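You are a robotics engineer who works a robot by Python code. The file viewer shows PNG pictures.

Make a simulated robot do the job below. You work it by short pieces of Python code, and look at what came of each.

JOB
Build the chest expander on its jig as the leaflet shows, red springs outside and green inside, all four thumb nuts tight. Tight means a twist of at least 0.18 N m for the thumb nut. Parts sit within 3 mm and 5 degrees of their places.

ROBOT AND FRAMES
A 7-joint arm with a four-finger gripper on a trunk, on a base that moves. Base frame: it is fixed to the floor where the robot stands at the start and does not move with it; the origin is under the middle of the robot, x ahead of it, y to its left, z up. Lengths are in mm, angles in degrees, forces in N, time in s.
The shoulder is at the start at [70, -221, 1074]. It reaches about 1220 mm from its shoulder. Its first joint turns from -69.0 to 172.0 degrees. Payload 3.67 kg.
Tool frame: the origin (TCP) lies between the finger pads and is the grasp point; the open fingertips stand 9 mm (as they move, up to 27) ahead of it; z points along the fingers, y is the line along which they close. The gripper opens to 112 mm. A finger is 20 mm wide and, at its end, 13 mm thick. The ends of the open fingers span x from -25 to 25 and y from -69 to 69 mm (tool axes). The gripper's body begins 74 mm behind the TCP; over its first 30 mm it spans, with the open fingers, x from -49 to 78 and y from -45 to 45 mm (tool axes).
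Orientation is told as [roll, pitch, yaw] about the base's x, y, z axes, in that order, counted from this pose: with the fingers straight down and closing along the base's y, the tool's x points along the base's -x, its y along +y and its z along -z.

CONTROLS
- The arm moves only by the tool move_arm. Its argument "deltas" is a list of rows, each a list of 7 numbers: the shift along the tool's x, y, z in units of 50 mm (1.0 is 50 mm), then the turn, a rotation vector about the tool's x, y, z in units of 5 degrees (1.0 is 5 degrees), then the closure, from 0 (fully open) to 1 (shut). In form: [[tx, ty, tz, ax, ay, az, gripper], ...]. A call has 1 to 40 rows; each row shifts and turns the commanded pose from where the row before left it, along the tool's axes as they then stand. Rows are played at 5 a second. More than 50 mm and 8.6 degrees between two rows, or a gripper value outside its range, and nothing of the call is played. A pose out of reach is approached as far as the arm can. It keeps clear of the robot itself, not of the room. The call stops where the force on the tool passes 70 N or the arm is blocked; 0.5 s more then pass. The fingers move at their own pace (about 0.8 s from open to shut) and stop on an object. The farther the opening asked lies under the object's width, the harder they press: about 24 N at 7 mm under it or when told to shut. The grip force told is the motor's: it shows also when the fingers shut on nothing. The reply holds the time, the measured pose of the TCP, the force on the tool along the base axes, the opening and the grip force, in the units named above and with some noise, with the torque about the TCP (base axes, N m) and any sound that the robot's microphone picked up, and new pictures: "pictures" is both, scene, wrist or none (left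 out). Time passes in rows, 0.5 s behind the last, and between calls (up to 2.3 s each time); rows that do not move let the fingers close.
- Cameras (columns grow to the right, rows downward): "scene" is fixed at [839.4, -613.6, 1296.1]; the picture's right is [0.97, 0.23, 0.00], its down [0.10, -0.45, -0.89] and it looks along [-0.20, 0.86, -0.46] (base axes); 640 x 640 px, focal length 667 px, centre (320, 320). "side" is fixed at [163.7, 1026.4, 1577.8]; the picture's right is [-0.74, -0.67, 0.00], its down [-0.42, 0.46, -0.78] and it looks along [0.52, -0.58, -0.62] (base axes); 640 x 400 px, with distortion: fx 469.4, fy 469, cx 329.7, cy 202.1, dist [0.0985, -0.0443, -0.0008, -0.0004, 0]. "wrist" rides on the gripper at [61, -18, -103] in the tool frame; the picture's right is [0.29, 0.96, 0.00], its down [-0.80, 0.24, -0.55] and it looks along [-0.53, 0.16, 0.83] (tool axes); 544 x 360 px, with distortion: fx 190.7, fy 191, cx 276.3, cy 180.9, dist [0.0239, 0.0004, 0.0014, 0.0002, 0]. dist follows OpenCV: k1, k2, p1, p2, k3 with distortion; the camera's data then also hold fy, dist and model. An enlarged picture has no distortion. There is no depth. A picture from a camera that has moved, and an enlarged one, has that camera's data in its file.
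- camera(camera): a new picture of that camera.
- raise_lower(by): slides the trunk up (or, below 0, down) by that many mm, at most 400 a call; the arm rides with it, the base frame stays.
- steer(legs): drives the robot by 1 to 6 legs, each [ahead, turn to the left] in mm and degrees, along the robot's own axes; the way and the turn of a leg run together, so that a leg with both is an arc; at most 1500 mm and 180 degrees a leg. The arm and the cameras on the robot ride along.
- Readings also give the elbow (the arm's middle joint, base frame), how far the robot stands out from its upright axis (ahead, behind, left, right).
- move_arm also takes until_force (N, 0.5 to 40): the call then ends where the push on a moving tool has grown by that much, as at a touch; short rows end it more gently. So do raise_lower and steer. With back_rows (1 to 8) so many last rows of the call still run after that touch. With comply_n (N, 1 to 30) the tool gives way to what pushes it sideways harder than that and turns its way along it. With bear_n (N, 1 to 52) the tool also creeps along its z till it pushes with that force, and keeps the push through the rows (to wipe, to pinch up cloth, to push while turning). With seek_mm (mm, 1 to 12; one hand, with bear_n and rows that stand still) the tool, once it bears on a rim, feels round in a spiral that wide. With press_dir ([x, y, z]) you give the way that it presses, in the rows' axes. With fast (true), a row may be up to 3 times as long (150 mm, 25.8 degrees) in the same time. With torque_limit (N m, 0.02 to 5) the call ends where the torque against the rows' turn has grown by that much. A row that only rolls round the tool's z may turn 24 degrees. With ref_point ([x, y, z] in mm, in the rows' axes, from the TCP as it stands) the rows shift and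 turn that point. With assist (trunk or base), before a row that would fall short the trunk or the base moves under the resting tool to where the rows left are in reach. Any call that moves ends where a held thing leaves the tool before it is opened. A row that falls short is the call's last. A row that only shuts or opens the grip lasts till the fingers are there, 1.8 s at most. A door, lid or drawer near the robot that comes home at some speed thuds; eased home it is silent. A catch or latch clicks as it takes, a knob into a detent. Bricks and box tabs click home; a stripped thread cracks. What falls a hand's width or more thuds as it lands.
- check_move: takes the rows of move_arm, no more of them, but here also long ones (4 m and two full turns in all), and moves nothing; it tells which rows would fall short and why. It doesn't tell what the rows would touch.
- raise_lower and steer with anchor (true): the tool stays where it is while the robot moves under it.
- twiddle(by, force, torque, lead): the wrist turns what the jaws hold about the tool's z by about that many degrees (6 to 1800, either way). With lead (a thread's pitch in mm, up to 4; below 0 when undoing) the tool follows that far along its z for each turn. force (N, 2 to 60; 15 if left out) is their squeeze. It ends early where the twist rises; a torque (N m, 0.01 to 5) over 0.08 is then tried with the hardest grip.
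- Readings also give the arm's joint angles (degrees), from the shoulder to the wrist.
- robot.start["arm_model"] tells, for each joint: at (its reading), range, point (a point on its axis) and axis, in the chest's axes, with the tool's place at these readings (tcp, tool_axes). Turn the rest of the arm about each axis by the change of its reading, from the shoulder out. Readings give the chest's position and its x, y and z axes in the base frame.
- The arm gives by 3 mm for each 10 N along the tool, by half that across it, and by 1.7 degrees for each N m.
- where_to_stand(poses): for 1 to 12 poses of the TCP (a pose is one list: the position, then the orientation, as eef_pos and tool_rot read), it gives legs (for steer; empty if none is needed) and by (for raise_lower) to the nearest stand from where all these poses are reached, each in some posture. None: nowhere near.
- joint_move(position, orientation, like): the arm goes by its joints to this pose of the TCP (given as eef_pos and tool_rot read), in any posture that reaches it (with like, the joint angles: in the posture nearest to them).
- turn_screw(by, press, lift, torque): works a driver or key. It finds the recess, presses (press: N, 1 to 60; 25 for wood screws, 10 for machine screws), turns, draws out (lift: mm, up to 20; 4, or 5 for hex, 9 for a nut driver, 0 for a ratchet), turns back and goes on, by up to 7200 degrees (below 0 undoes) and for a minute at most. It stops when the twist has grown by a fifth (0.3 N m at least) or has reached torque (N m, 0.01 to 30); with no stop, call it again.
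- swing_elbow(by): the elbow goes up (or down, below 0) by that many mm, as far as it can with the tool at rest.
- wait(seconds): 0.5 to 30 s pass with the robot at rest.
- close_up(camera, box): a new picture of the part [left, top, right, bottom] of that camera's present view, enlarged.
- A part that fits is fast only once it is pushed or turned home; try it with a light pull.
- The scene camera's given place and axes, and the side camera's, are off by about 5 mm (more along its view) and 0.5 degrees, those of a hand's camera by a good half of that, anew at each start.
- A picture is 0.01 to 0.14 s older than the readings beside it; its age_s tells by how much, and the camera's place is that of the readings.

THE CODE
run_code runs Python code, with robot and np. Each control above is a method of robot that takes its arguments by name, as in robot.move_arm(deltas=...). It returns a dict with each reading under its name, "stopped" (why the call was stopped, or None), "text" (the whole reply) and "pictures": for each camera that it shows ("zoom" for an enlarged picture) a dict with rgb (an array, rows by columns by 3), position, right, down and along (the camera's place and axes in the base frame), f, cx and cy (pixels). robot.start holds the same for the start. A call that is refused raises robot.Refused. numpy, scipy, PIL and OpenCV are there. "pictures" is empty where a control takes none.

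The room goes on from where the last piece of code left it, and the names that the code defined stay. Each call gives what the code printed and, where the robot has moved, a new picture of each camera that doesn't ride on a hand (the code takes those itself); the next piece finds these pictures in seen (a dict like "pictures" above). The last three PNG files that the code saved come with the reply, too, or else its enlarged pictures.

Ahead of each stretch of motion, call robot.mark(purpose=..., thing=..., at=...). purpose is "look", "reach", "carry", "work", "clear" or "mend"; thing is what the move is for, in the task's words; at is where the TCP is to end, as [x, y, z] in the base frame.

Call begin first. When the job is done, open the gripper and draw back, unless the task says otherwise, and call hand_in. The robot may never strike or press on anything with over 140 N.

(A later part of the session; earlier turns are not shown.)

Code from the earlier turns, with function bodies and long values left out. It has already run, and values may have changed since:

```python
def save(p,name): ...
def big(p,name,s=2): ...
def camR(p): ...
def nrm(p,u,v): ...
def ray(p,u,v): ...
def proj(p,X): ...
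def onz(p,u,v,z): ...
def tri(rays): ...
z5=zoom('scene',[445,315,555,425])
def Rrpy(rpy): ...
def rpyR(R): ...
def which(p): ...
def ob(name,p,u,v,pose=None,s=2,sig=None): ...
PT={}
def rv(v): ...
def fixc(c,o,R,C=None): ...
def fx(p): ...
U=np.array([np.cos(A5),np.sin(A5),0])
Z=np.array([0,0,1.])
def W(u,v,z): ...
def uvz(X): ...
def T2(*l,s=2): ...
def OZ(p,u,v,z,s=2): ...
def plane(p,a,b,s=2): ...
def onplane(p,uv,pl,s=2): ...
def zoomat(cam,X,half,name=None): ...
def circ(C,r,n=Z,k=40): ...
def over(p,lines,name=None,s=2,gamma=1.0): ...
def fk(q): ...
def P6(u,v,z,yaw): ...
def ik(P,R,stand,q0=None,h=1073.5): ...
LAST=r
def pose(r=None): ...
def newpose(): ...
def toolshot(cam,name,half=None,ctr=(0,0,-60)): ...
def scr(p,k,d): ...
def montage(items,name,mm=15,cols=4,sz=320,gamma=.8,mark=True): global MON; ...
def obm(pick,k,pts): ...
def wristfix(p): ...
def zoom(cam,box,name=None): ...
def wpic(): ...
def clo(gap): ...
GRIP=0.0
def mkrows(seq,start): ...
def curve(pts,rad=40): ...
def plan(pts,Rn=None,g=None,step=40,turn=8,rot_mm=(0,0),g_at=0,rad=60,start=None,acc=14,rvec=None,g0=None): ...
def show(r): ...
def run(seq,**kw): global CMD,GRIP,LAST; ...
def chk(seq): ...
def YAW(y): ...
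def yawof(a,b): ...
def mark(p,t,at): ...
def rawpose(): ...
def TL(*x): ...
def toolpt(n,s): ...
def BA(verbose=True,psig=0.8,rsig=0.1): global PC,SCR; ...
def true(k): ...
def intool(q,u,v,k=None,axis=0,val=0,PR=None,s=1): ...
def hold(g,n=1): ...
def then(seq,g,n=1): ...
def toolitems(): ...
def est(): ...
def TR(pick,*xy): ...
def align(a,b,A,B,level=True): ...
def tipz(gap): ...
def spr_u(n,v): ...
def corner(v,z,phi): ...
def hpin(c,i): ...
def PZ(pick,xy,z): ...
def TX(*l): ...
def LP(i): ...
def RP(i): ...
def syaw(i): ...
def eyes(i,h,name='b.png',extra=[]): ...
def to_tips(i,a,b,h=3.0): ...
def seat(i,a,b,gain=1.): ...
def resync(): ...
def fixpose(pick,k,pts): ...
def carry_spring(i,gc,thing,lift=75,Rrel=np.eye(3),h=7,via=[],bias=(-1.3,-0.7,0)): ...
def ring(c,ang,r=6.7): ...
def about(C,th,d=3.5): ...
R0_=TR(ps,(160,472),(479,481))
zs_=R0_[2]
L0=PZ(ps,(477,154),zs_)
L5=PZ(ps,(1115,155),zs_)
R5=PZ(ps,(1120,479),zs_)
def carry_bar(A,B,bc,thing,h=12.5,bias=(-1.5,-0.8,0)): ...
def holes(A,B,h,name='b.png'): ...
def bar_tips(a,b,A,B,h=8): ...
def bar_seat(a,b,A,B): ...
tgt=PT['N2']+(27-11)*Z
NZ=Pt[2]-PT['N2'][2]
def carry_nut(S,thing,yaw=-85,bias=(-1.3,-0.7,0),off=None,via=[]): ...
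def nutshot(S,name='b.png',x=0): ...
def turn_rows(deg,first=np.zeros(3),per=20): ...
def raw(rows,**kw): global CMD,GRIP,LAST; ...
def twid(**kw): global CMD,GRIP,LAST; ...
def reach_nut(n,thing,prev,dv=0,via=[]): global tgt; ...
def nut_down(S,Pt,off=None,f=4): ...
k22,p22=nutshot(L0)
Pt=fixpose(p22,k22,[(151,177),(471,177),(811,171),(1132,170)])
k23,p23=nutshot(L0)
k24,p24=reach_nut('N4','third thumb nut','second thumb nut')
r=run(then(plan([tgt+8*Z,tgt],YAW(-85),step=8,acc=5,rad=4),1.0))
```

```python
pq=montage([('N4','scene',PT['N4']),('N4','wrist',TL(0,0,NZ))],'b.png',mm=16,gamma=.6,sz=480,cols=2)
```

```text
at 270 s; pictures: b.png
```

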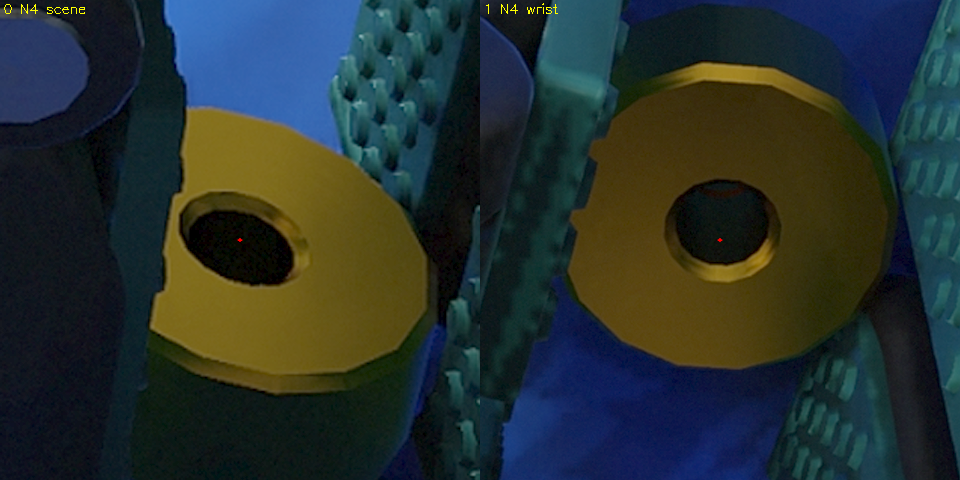

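```python
CMD=list(est());carry_nut(L5,'third thumb nut',bias=(-1.0,-0.5,1),via=[W(820,220,925)]);k25,p25=nutshot(L5)
```

```text
29 rows: every row is in reach
t 276.4 stop None uvz [815.61 703.39 890.6 ] rot [-0.2, 0.0, -85.3] | cmd [811.27 702.5  891.04] [  0.   0. -85.] | F [ 0.09 -0.11 -0.4 ] M [-0.   -0.02  0.03] gap 23.7 gf 24.0 q [105.  -1.  76.  83. 107.  78.  -6.] elb [ 714.  299. 1196.]
  > joints allow a turn about the tool's z of: [200.0, -160.0]
at 276 s; pictures: scene, side, b.png
```

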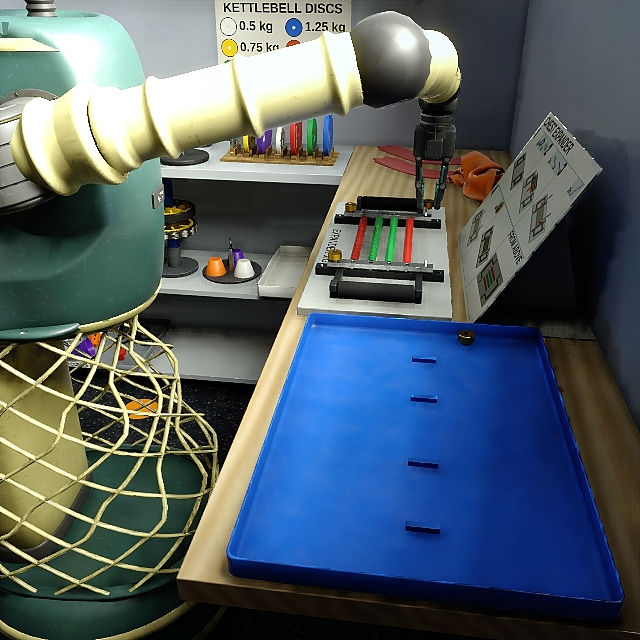

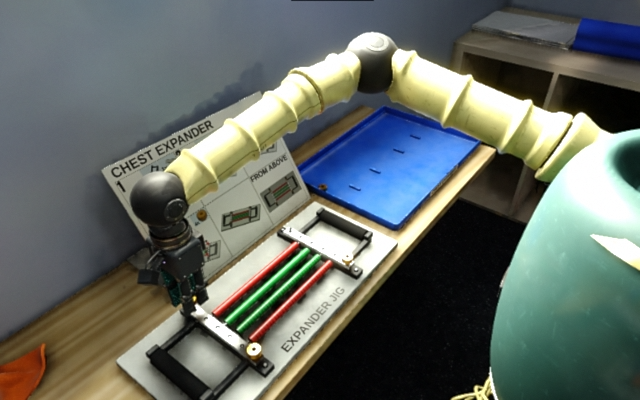

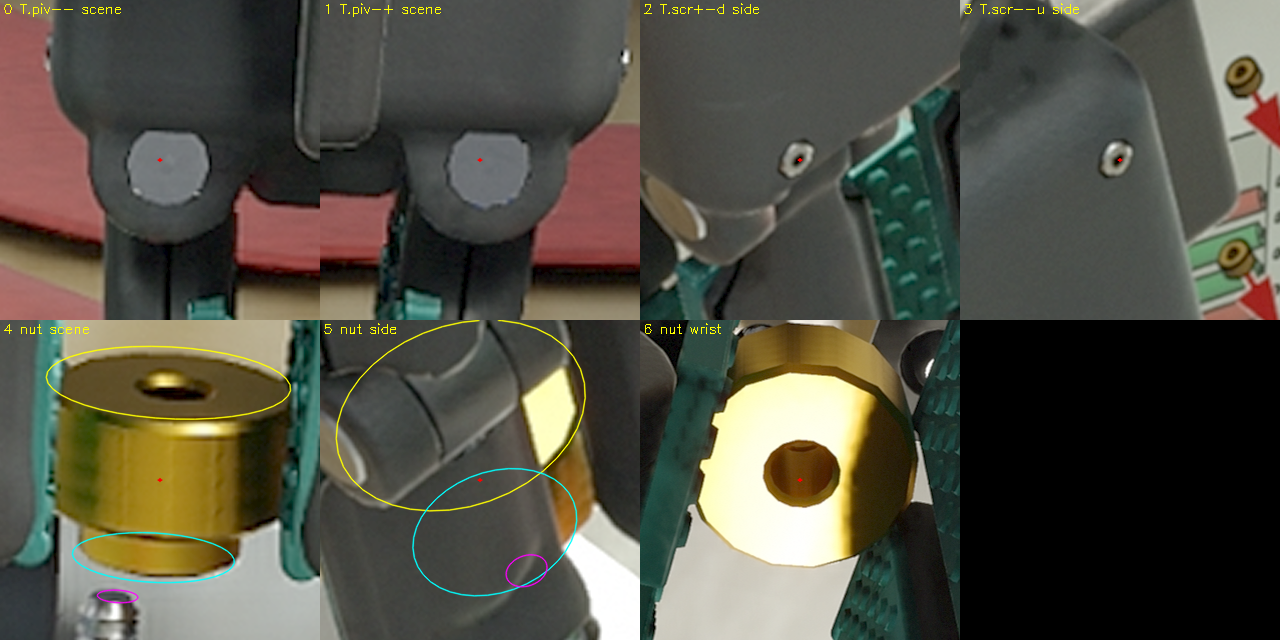

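```python
Pt=fixpose(p25,k25,[(168,166),(488,169),(797,160),(1117,160)])
offn=intool(*p25(802,473),k25,2,NZ);print(offn);offn[1]=0;offn[2]=NZ+17.1
L5=L5-0.35*U
def nut_tip(S,Pt,off):
    R=est()[1];d=S-(Pt+R@off);print('  to stud',uvz(d));dz=-d[2]-0.7;d[2]=0;Pa=CMD[0]+d
    run([(Pa-dz*.35*Z,CMD[1],1.),(Pa-dz*Z,CMD[1],1.)],until_force=4)
nut_tip(L5,Pt,offn);k26,p26=nutshot(L5)
```

```text
true TCP [816.27 703.25 889.9 ] [0.12, 0.08, 0.04, 0.07]
[ 0.87 -0.03 16.16]
  to stud [-4.17 -1.12 -4.26]
t 277.3 stop None uvz [811.   702.39 885.6 ] rot [-0.2, 0.0, -85.3] | cmd [807.11 701.39 887.47] [  0.   0. -85.] | F [-0.21 -0.08 -0.4 ] M [-0.02 -0.03 -0.01] gap 23.7 gf 24.2 q [105.  -0.  76.  84. 107.  78.  -5.] elb [ 714.  297. 1199.]
  > joints allow a turn about the tool's z of: [200.0, -170.0]
at 277 s; pictures: scene, side, b.png
```

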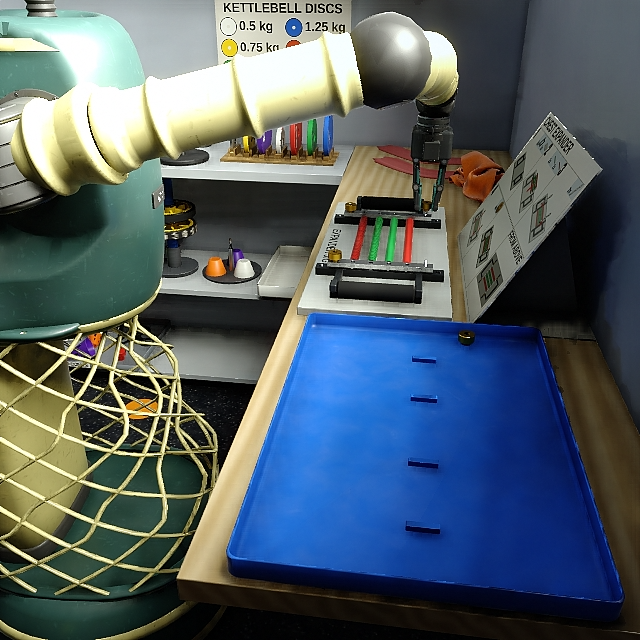

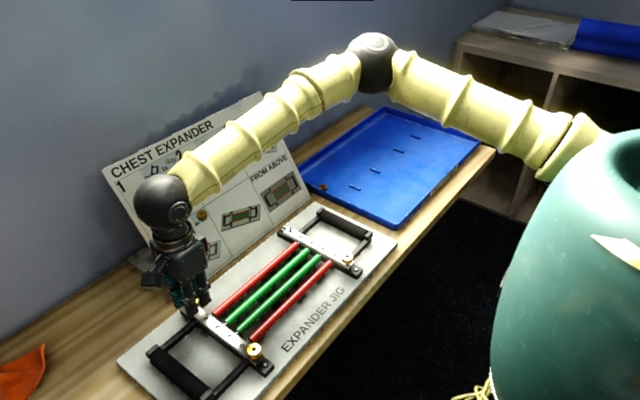

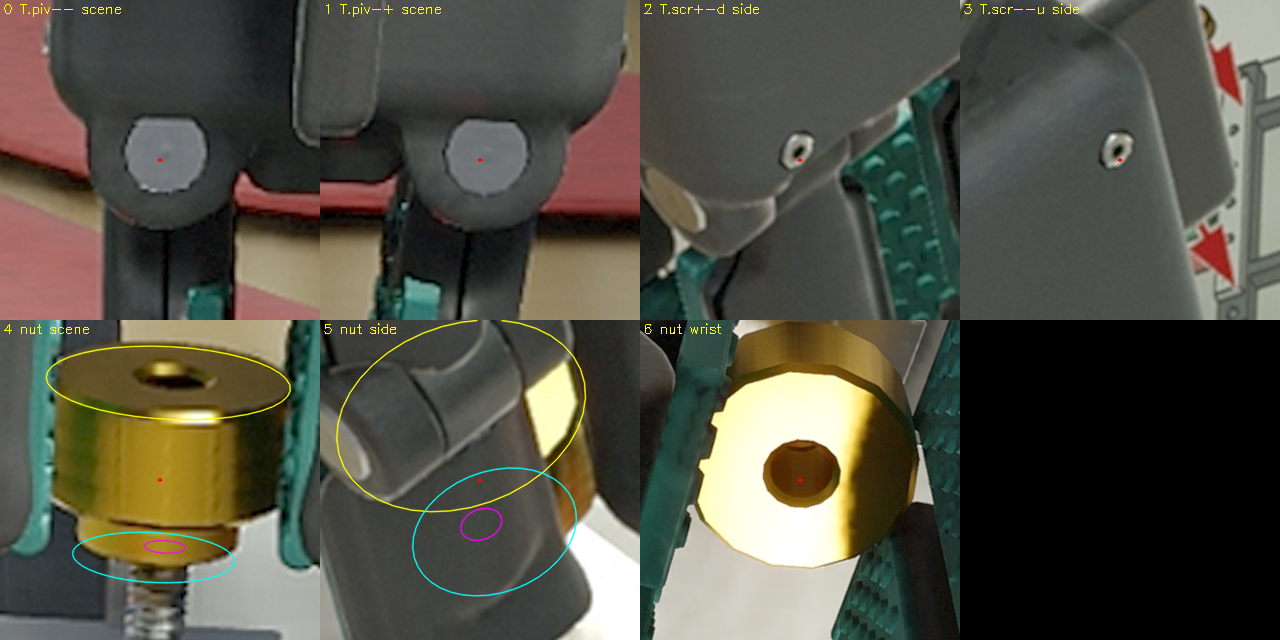

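```python
Pt=fixpose(p26,k26,[(166,153),(486,155),(797,150),(1116,150)])
def nut_slip(S,Pt,off):
    R=est()[1];d=S-(Pt+R@off);print('  to stud',uvz(d));dz=-d[2];d[2]=0;Pa=CMD[0]+d;Rc=CMD[1]
    r=run([(Pa-h*Z,Rc,1.) for h in (dz+.5,dz+2.5,dz+4.7,dz+6.9,dz+8.5)],until_force=4)
    if r['stopped']: CMD[:]=[est()[0],Rc]
    return r
nut_slip(L5,Pt,offn)
if est()[0][2]<880.5:
    mark('work','third thumb nut',est()[0]-3*Z)
    r=raw(turn_rows(110),bear_n=4,torque_limit=0.15)
    if not r['stopped']: twid(by=1400,force=15,torque=0.27,lead=1.0)
k27,p27=nutshot(L5)
```

```text
true TCP [811.46 702.17 886.32] [0.05, 0.11, 0.06, 0.06]
  to stud [ 0.62 -0.05 -0.68]
t 278.6 stop None uvz [811.98 702.1  878.1 ] rot [-0.1, 0.0, -85.3] | cmd [807.73 701.34 878.29] [  0.   0. -85.] | F [-0.26  0.42 -0.2 ] M [-0.02 -0.01  0.01] gap 23.7 gf 23.9 q [104.  -1.  76.  84. 107.  78.  -5.] elb [ 712.  302. 1192.]
  > joints allow a turn about the tool's z of: [200.0, -170.0]
t 280.4 stop None uvz [811.52 702.54 877.8 ] rot [-0.3, -0.2, 164.6] | cmd [811.41 702.66 878.08] [ -0.3   -0.22 164.63] | F [-1.58  3.75  4.5 ] M [ 0.04 -0.06 -0.01] gap 23.7 gf 23.6 q [113.  -4.  65.  84. 118.  68. 102.] elb [ 688.  317. 1258.]
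  > joints allow a turn about the tool's z of: [90.0, -280.0]
t 325.5 stop the twist at the wrist rose to the torque asked for uvz [812.09 703.3  873.5 ] rot [-0.4, -0.4, -108.7] | cmd [812.21 702.45 873.39] [  -0.4    -0.48 -108.64] | F [-0.32 -0.17 -0.8 ] M [ 0.01  0.04 -0.01] gap 35.5 gf 0.0 q [105.  -1.  74.  83. 108.  77.  18.] elb [ 713.  304. 1196.]
  > mean force: [-0.25, 0.4, 0.15]
  > fingers rolled: 993.0
  > strokes: 8
  > stopped: the twist at the wrist rose to the torque asked for
at 326 s; pictures: scene, side, b.png
```

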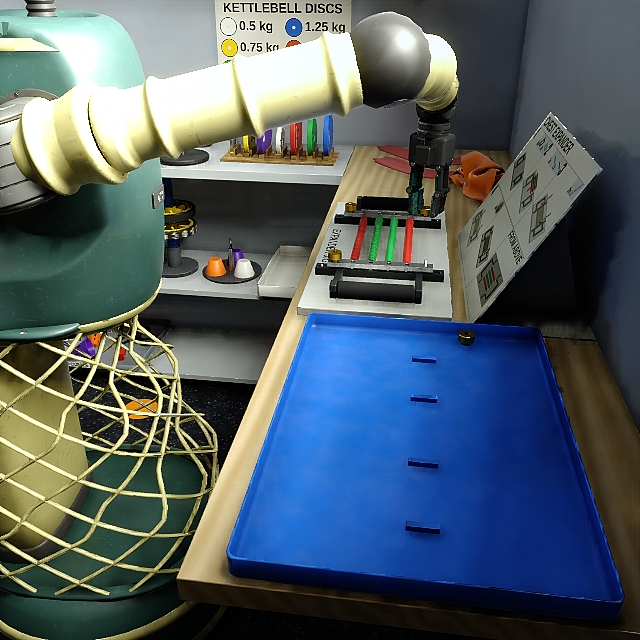

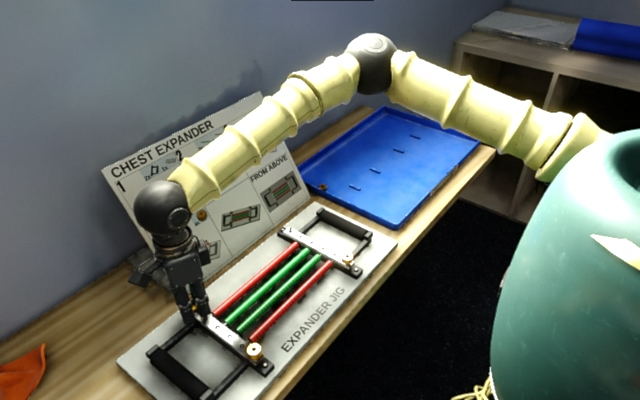

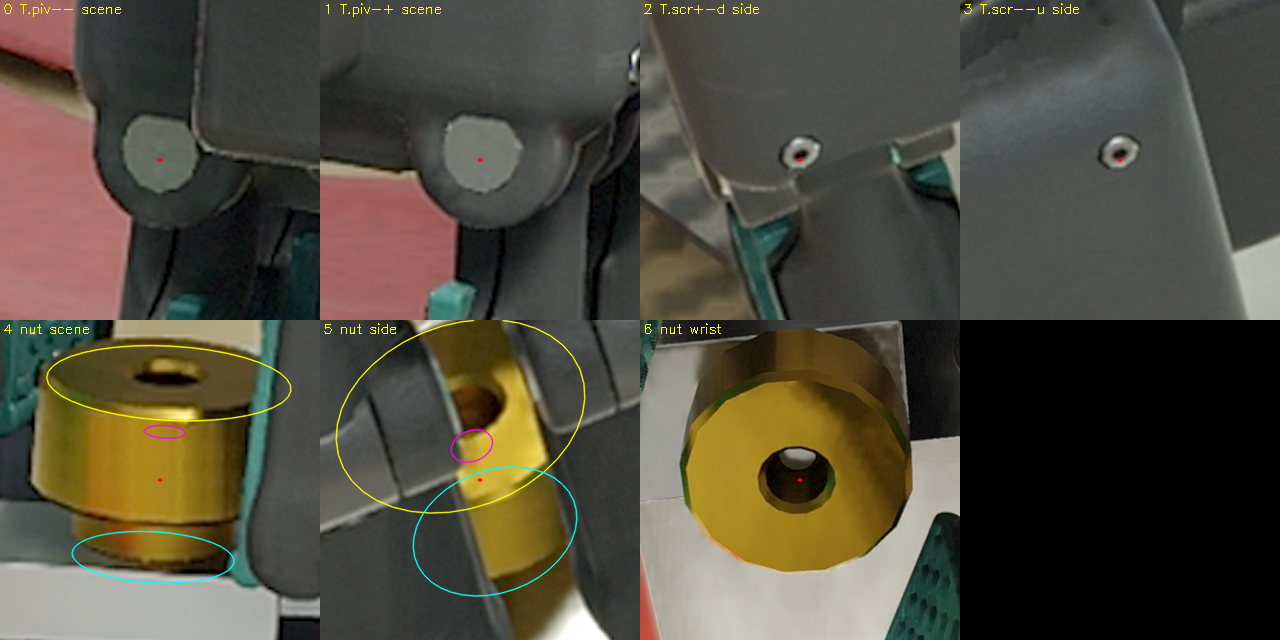

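```python
print(uvz(PT['N1']),OZ(z5,250,90,826.5))
k28,p28=reach_nut('N1','fourth thumb nut','third thumb nut',dv=-13,via=[W(815,290,928)])
big(wpic(),'c.png');ps=montage([('R5','side',R5),('L5','side',L5+6.1*Z),('L0','side',L0+6.1*Z),('R0','side',R0_+6.1*Z)],'a.png',mm=14)
```

```text
[876.22 220.58 820.62] [876.17 243.94 826.5 ]
t 329.8 stop None uvz [875.51 207.38 856.9 ] rot [0.0, 0.0, -84.9] | cmd [876.22 207.58 854.62] [  0.   0. -85.] | F [-0.34 -0.47 -0.2 ] M [ 0.02 -0.03  0.  ] gap 38.4 gf 0.0 q [107.  49.  69. 109.  98.  79. -29.] elb [ 628. -134. 1166.]
  > joints allow a turn about the tool's z of: [200.0, -140.0]
at 330 s; pictures: scene, side, b.png, c.png, a.png
```

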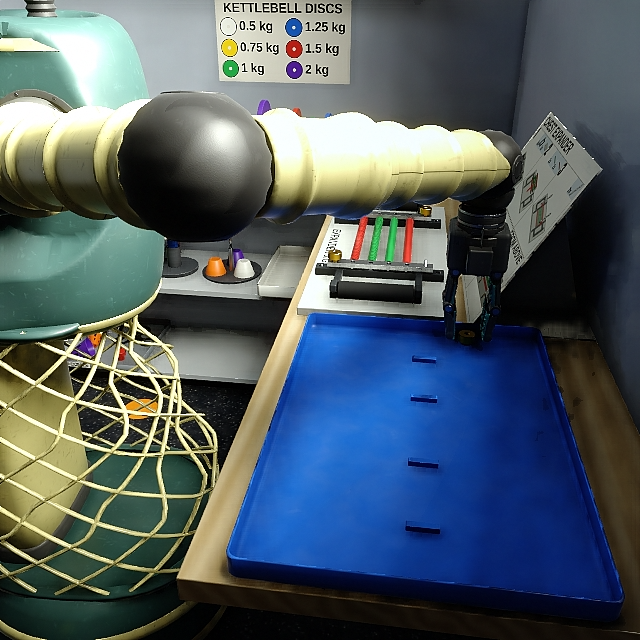

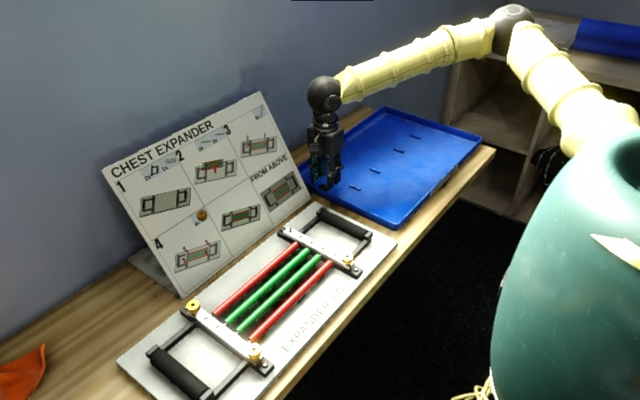

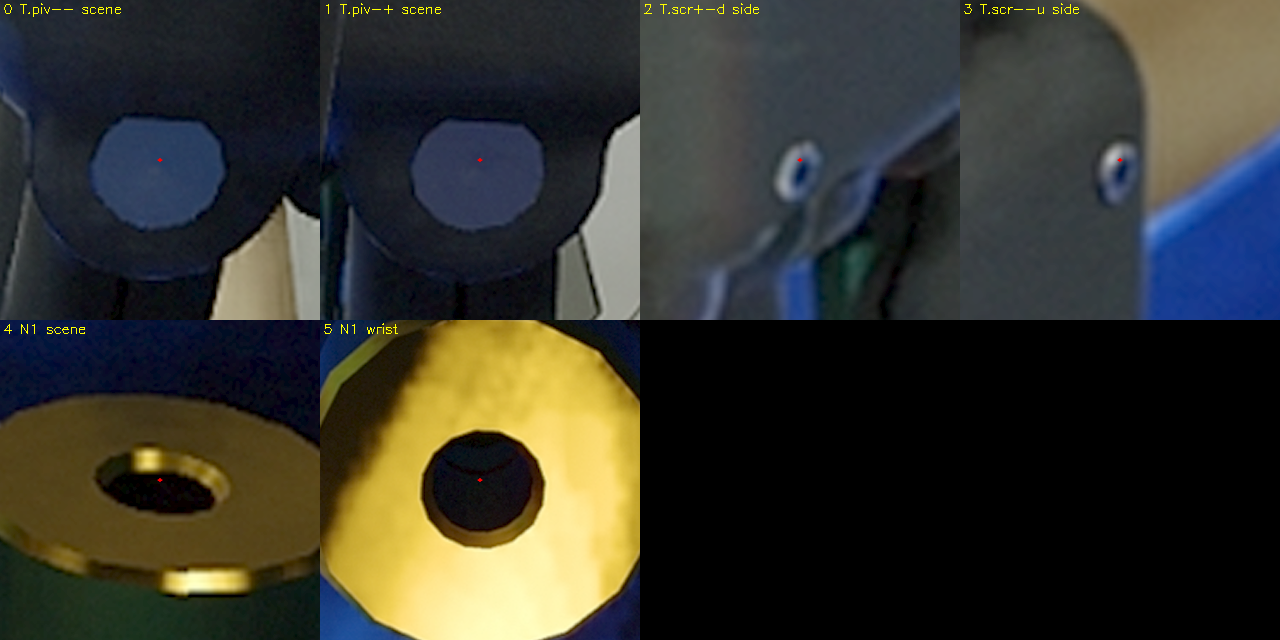

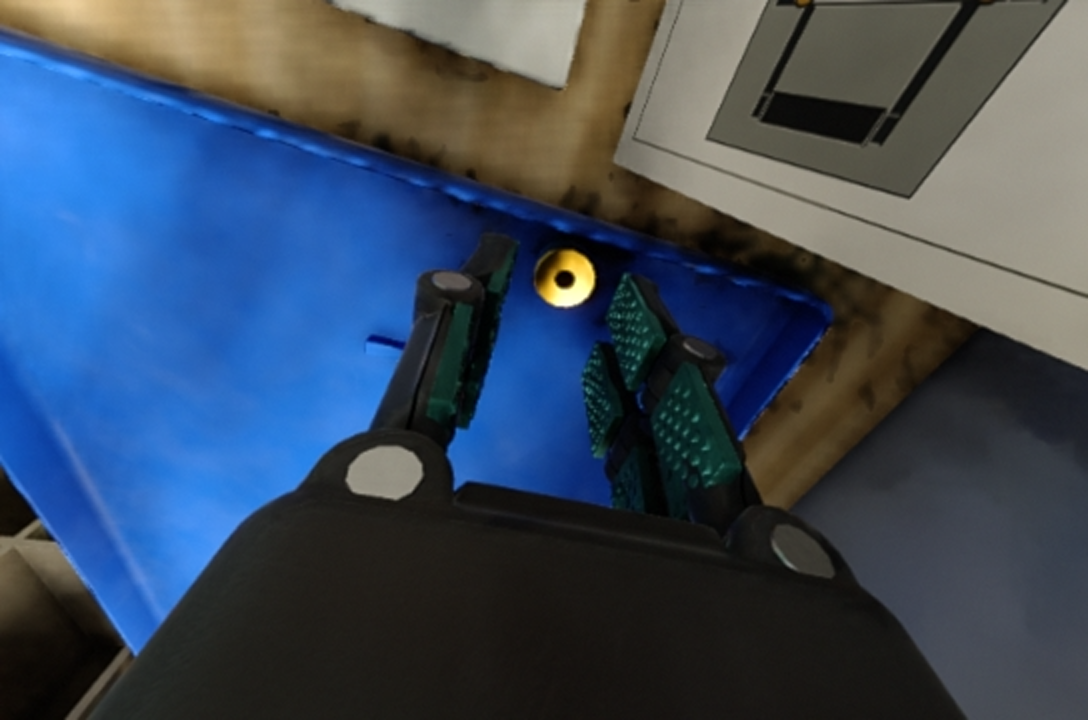

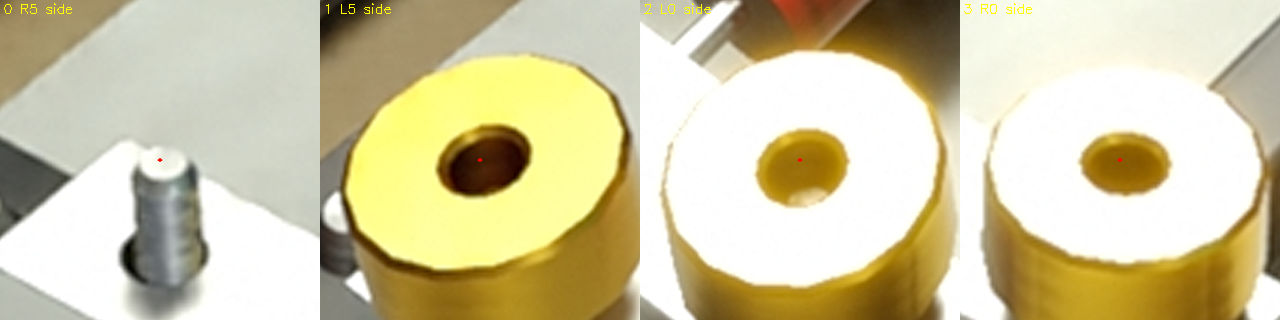

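```python
R5=PZ(ps,(164,161),zs_)
CMD[0]=fixpose(p28,k28,[(158,170),(478,171),(799,170),(1117,172)])
r=run(plan([tgt],step=8,acc=5),until_force=5)
if not r['stopped']: run(hold(1.0))
k29=newpose();p29=montage(toolitems()+[('N1','scene',PT['N1']),('N1','wrist',TL(13,0,16))],'b.png',mm=14,gamma=.6)
```

```text
onz R5 [812.16 423.3  852.38]
  true TCP [875.49 207.61 856.14] [0.05, 0.05, 0.08, 0.09]
t 331.0 stop None uvz [876.43 207.6  836.5 ] rot [0.0, 0.0, -84.9] | cmd [876.22 207.58 836.62] [  0.   0. -85.] | F [0.11 0.09 0.1 ] M [-0.02  0.01 -0.05] gap 38.4 gf 0.0 q [106.  49.  68. 109.  97.  78. -29.] elb [ 634. -131. 1156.]
  > joints allow a turn about the tool's z of: [200.0, -140.0]
t 331.8 stop None uvz [875.93 206.54 837.7 ] rot [0.0, 0.1, -84.9] | cmd [876.22 207.58 836.62] [  0.   0. -85.] | F [ 0.55  0.55 -0.5 ] M [-0.01 -0.02  0.01] gap 25.1 gf 23.9 q [106.  49.  68. 109.  97.  78. -29.] elb [ 630. -132. 1160.]
  > mean force: [-0.18, 0.08, 0.31]
  > joints allow a turn about the tool's z of: [200.0, -140.0]
at 332 s; pictures: scene, side, b.png
```

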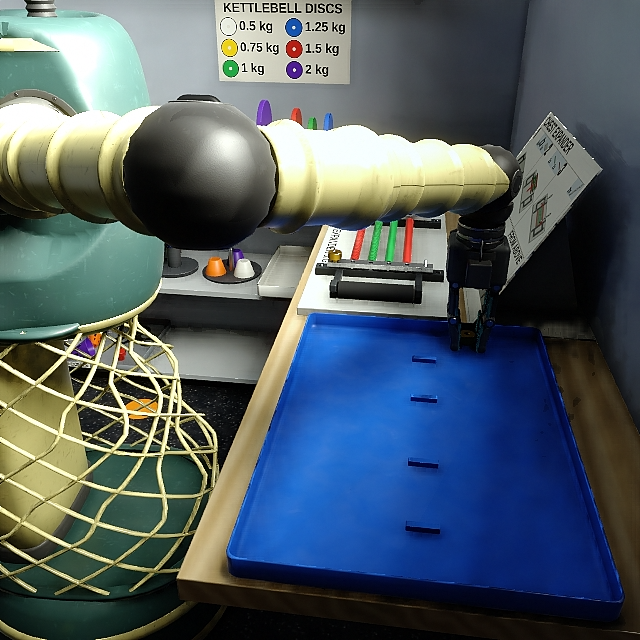

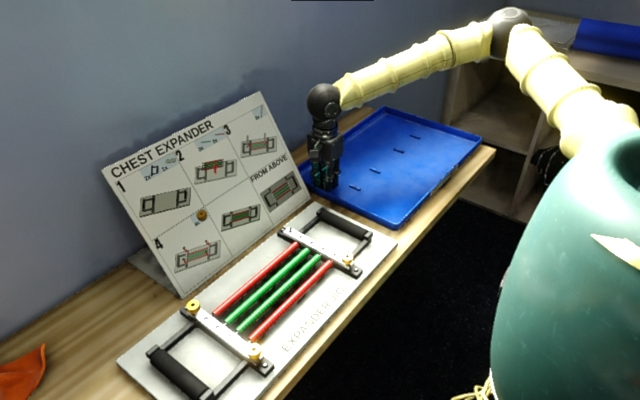

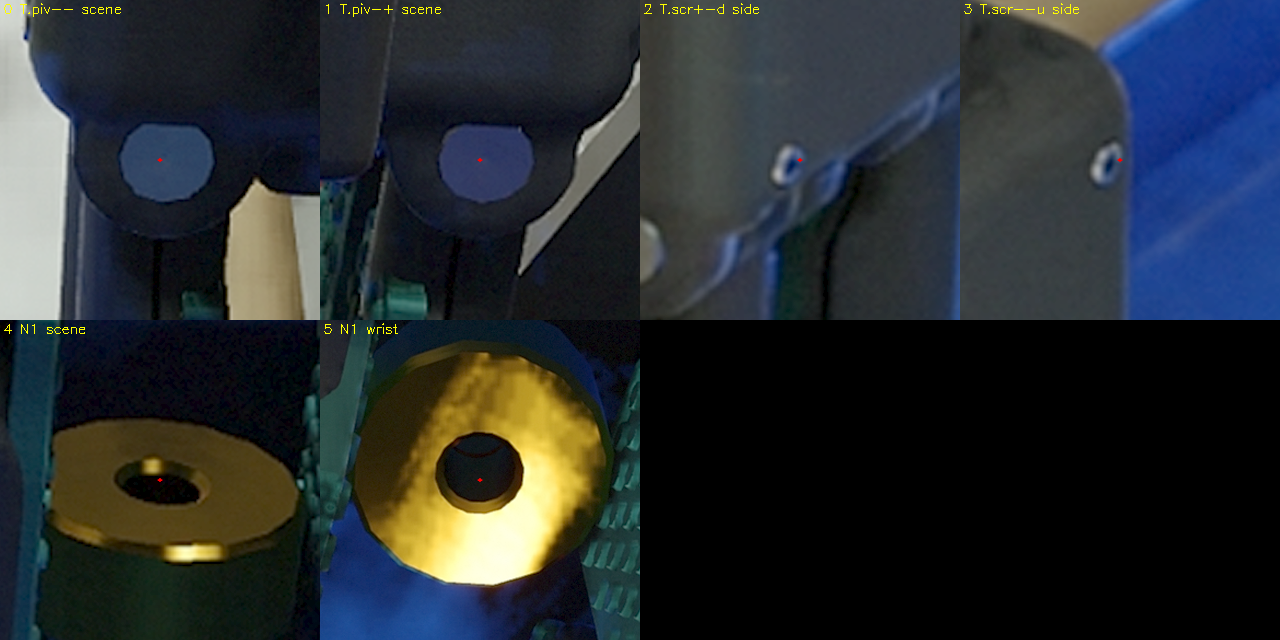

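```python
Pt=fixpose(p29,k29,[(167,160),(487,160),(788,164),(1106,163)])
offn=est()[1].T@(PT['N1']-Pt);print(offn);NZ=offn[2];offn[1]=0;offn[2]+=17.1
CMD[0]=Pt
carry_nut(R5,'fourth thumb nut',bias=(-0.8,-0.4,0.5),off=offn);k30,p30=nutshot(R5,x=offn[0])
```

```text
true TCP [876.58 207.38 837.4 ] [0.08, 0.02, 0.03, 0.13]
[13.17 -0.32 16.8 ]
12 rows: every row is in reach
t 334.6 stop None uvz [811.1  409.77 888.3 ] rot [0.0, 0.0, -84.9] | cmd [811.36 409.73 890.28] [  0.   0. -85.] | F [0.74 0.44 0.  ] M [-0.03 -0.01  0.03] gap 25.1 gf 23.2 q [108.  31.  73. 111. 102.  78. -10.] elb [ 699.   14. 1204.]
  > joints allow a turn about the tool's z of: [220.0, -160.0]
at 335 s; pictures: scene, side, b.png
```

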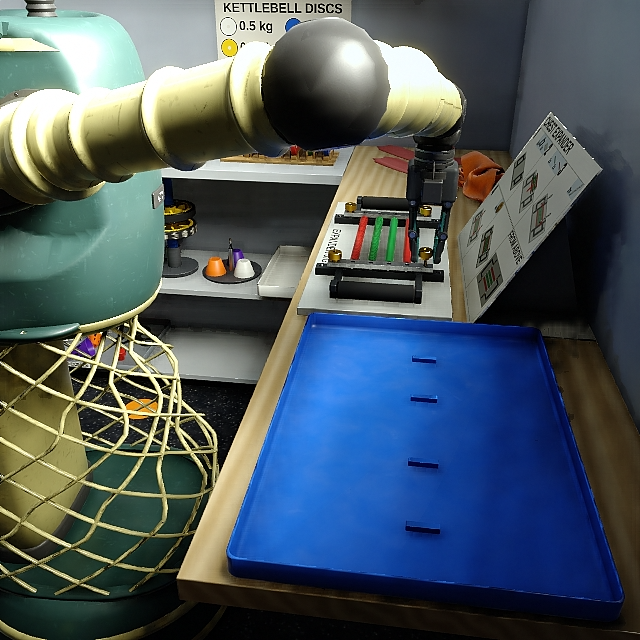

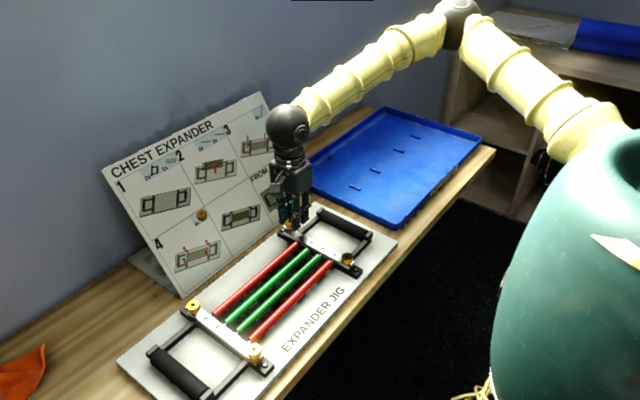

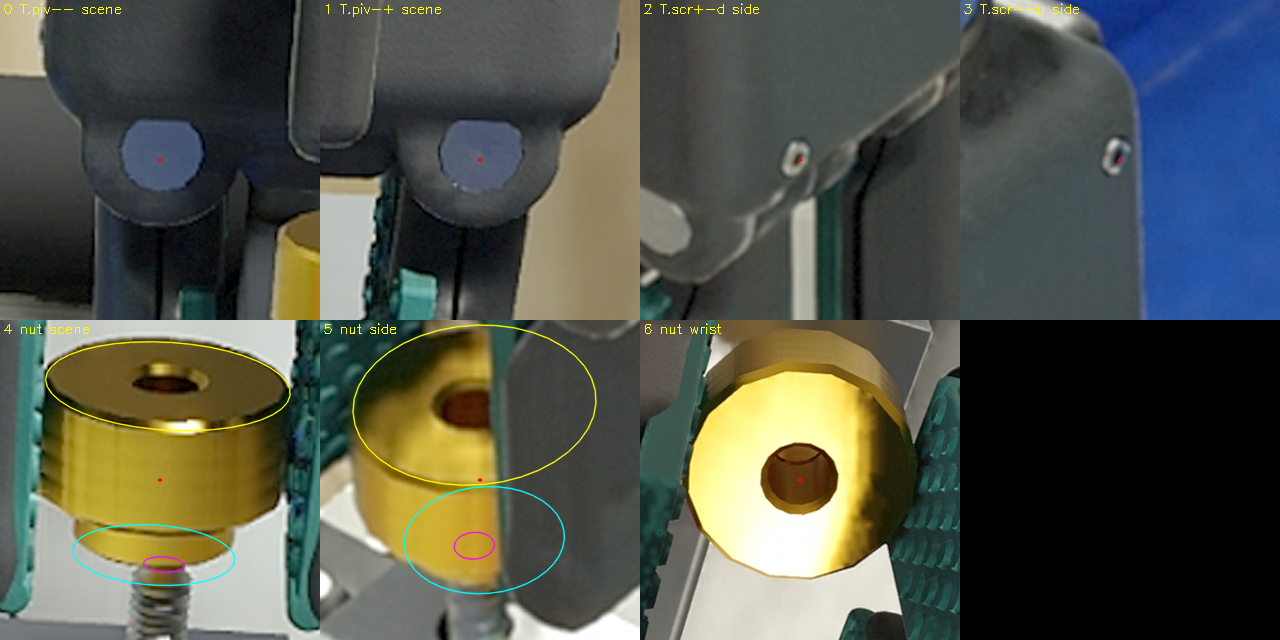

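```python
Pt=fixpose(p30,k30,[(163,153),(482,153),(796,159),(1116,156)]);TR(p30,(170,379),(471,405))
nut_down(R5,Pt,offn);k31,p31=nutshot(R5,x=offn[0])
```

```text
true TCP [811.02 410.3  888.81] [0.14, 0.13, 0.19, 0.12]
  tri [811.14 423.53 871.92] [0.13, 0.13]
  to stud [ 1.25 -0.18 -2.54]
t 337.1 stop stopped in row 7: the force on the tool changed by as much as was asked; the commanded pose now lies on the row's line, as far along as the tool got uvz [812.35 411.46 878.1 ] rot [0.1, 0.1, -84.9] | cmd [812.61 409.55 879.24] [  0.   0. -85.] | F [3.92 2.37 0.  ] M [ 0.    0.01 -0.03] gap 25.1 gf 24.0 q [108.  31.  72. 111. 101.  77. -10.] elb [ 698.   15. 1201.]
  > joints allow a turn about the tool's z of: [220.0, -160.0]
  > stopped in row 7: the force on the tool changed by as much as was asked; the commanded pose now lies on the row's line, as far along as the tool got
at 337 s; pictures: scene, side, b.png
```

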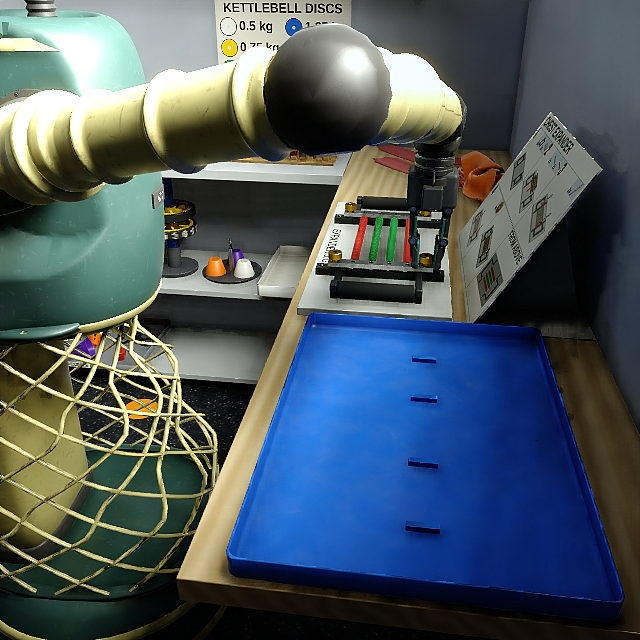

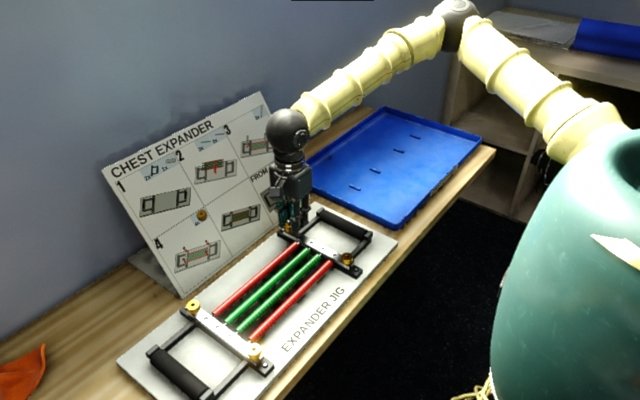

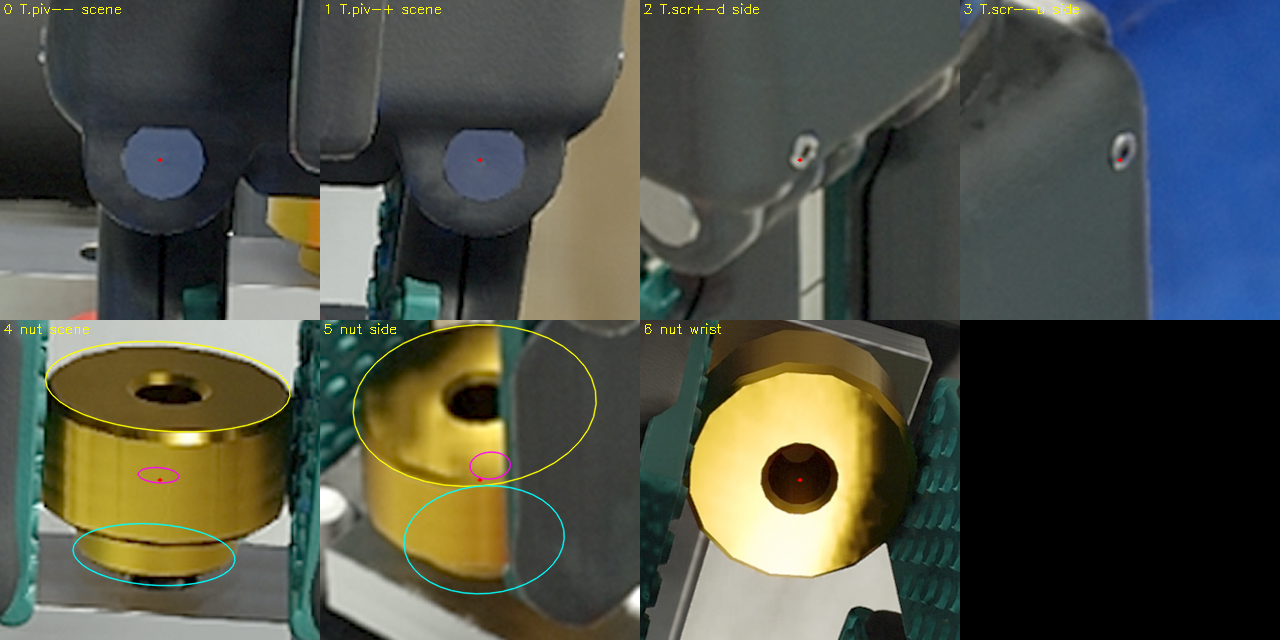

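```python
Pt=fixpose(p31,k31,[(164,161),(485,161),(804,151),(1124,151)]);nt=TR(p31,(170,390),(482,397))
CMD[0]=Pt-np.array(LAST['ft_force'])*np.array([.15,.15,0])
tgt=nt+16.2*Z
mark('reach','fourth thumb nut',tgt)
run(hold(clo(34))+plan([tgt],g=clo(34),g0=clo(34),step=7,acc=5))
NZ=16.2;k32,p32=nutshot(R5)
```

```text
true TCP [812.63 410.44 878.36] [0.03, 0.1, 0.06, 0.06]
  tri [812.54 423.4  861.41] [0.05, 0.05]
t 338.5 stop None uvz [811.75 422.96 877.7 ] rot [0.0, 0.1, -84.9] | cmd [812.54 423.4  877.61] [  0.   0. -85.] | F [-1.17 -0.7   0.1 ] M [ 0.    0.01 -0.01] gap 34.4 gf 0.2 q [107.  30.  72. 110. 102.  77.  -9.] elb [ 704.   28. 1197.]
  > joints allow a turn about the tool's z of: [220.0, -160.0]
at 339 s; pictures: scene, side, b.png
```

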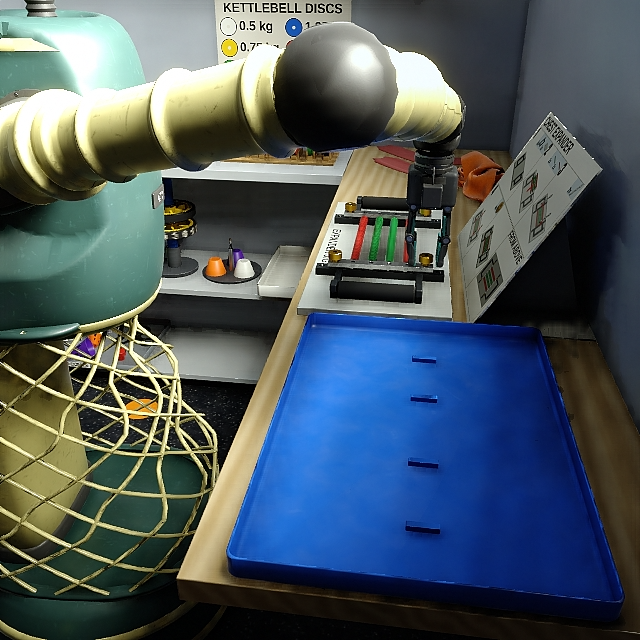

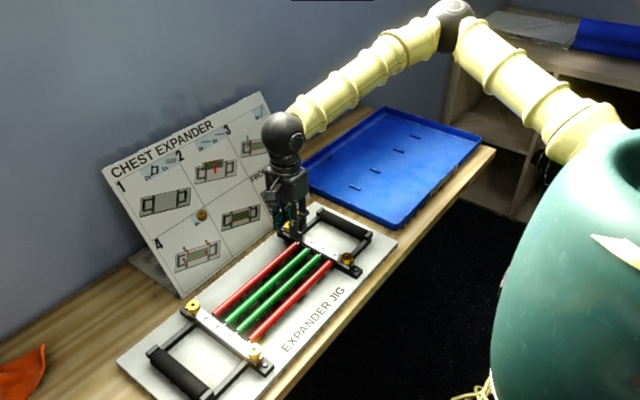

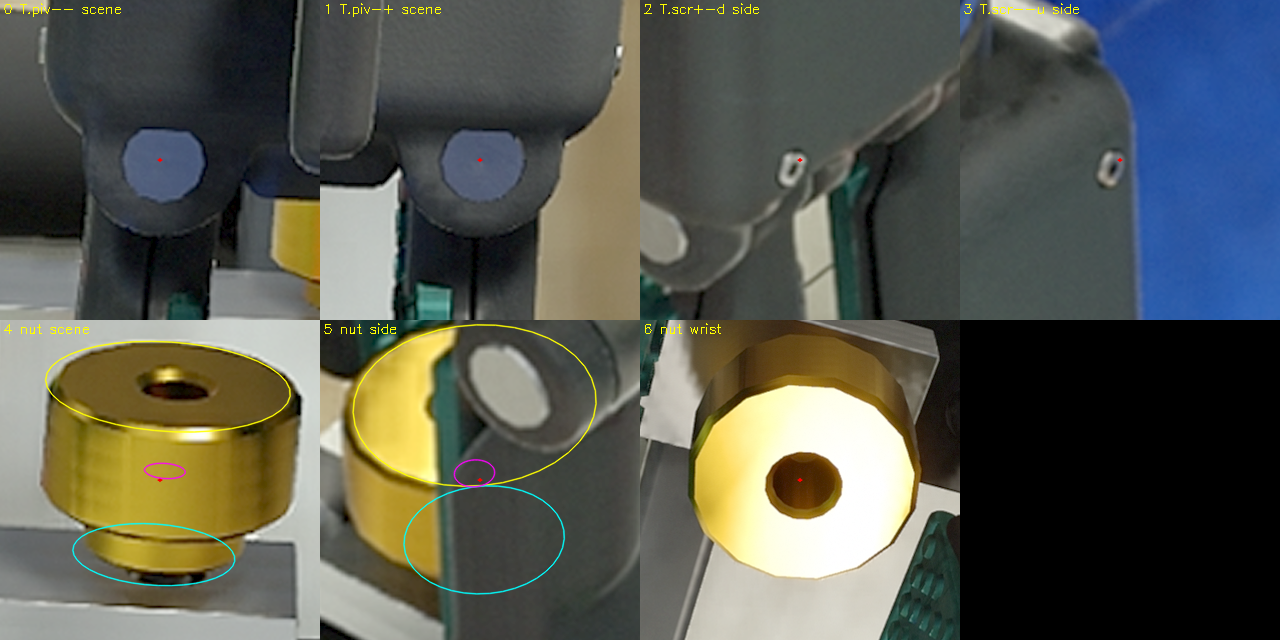

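```python
o=intool(*p32(804,485),k32,2,NZ);print(o);o[2]=0
mark('work','fourth thumb nut',CMD[0]-3*Z)
run([(CMD[0]+CMD[1]@o,CMD[1],GRIP),(CMD[0]+CMD[1]@o,CMD[1],1.)])
r=raw(turn_rows(110),bear_n=4,torque_limit=0.15)
if not r['stopped']: twid(by=1400,force=15,torque=0.27,lead=1.0)
k33,p33=nutshot(R5)
```

```text
[-0.46  0.58 16.2 ]
t 339.2 stop None uvz [814.02 422.46 877.8 ] rot [-0.1, 0.2, -84.9] | cmd [813.12 422.94 877.61] [  0.   0. -85.] | F [ 0.74 -0.77 -0.3 ] M [ 0.02 -0.02  0.  ] gap 23.6 gf 23.4 q [108.  30.  72. 110. 102.  77.  -9.] elb [ 705.   26. 1200.]
  > joints allow a turn about the tool's z of: [220.0, -160.0]
t 341.1 stop None uvz [811.98 423.24 877.2 ] rot [-0.2, 0.0, 164.9] | cmd [812.02 423.65 877.13] [ -0.28   0.06 164.88] | F [-1.2   1.21  5.2 ] M [-0.05  0.05  0.  ] gap 22.9 gf 24.4 q [116.  27.  62. 110. 107.  68.  99.] elb [ 687.   48. 1260.]
  > joints allow a turn about the tool's z of: [110.0, -270.0]
t 387.1 stop the twist at the wrist rose to the torque asked for uvz [813.93 422.57 873.7 ] rot [-0.4, -0.4, -127.6] | cmd [813.47 423.08 873.83] [  -0.42   -0.38 -127.58] | F [-0.47  0.34  0.3 ] M [-0.01  0.    0.03] gap 35.2 gf 0.0 q [119.  25.  58. 110. 111.  65.  30.] elb [ 681.   60. 1286.]
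  > mean force: [0.07, 0.26, 0.29]
  > fingers rolled: 994.0
  > strokes: 9
  > stopped: the twist at the wrist rose to the torque asked for
at 387 s; pictures: scene, side, b.png
```

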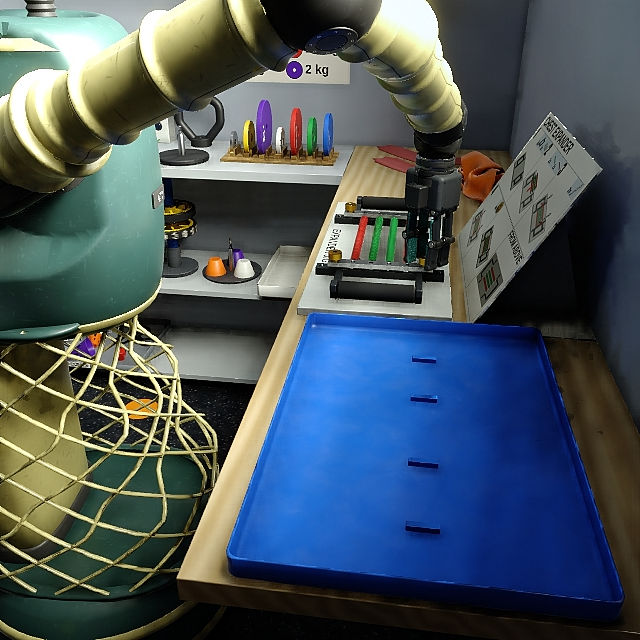

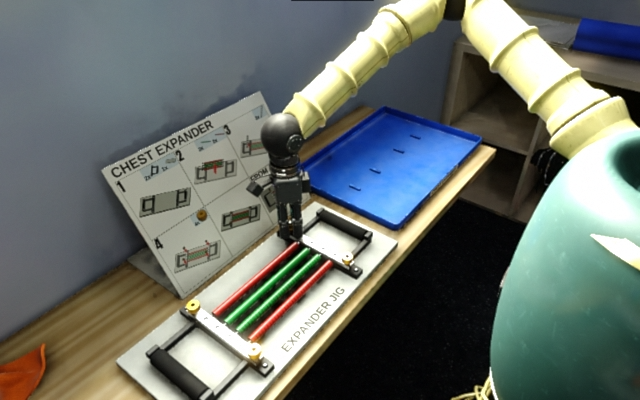

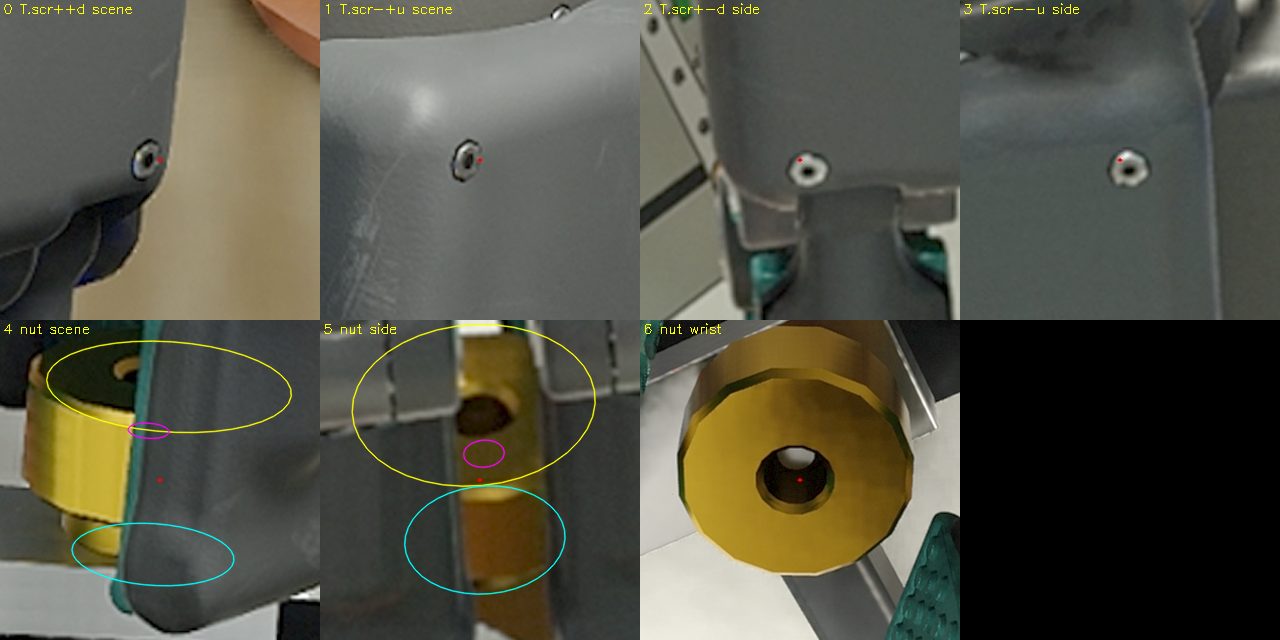

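```python
P=CMD[0];tgt=W(720,330,1010)
mark('clear','chest expander',tgt)
run(plan([P+70*Z,tgt],g=0.0,g_at=35,rad=40,acc=10,step=35))
pf=montage([(n,c,X+0*Z,[circ(X+6.1*Z,11.7)]) for c in ('scene','side') for n,X in [('L0',L0),('L5',L5),('R0',R0_),('R5',R5)]],'b.png',mm=20,gamma=.8,mark=False)
big(zoom('scene',[295,180,465,330]),'a.png');big(zoom('side',[110,195,410,400]),'c.png')
```

```text
t 389.3 stop None uvz [ 719.68  329.73 1009.7 ] rot [-0.4, -0.4, -127.3] | cmd [ 720.  330. 1010.] [  -0.42   -0.38 -127.58] | F [ 0.43 -0.84  0.1 ] M [-0.02 -0.01  0.01] gap 111.9 gf 0.0 q [133.  39.  61. 124. 119.  74.  29.] elb [ 593.  -64. 1348.]
  > joints allow a turn about the tool's z of: [180.0, -210.0]
at 389 s; pictures: scene, side, b.png, a.png, c.png
```

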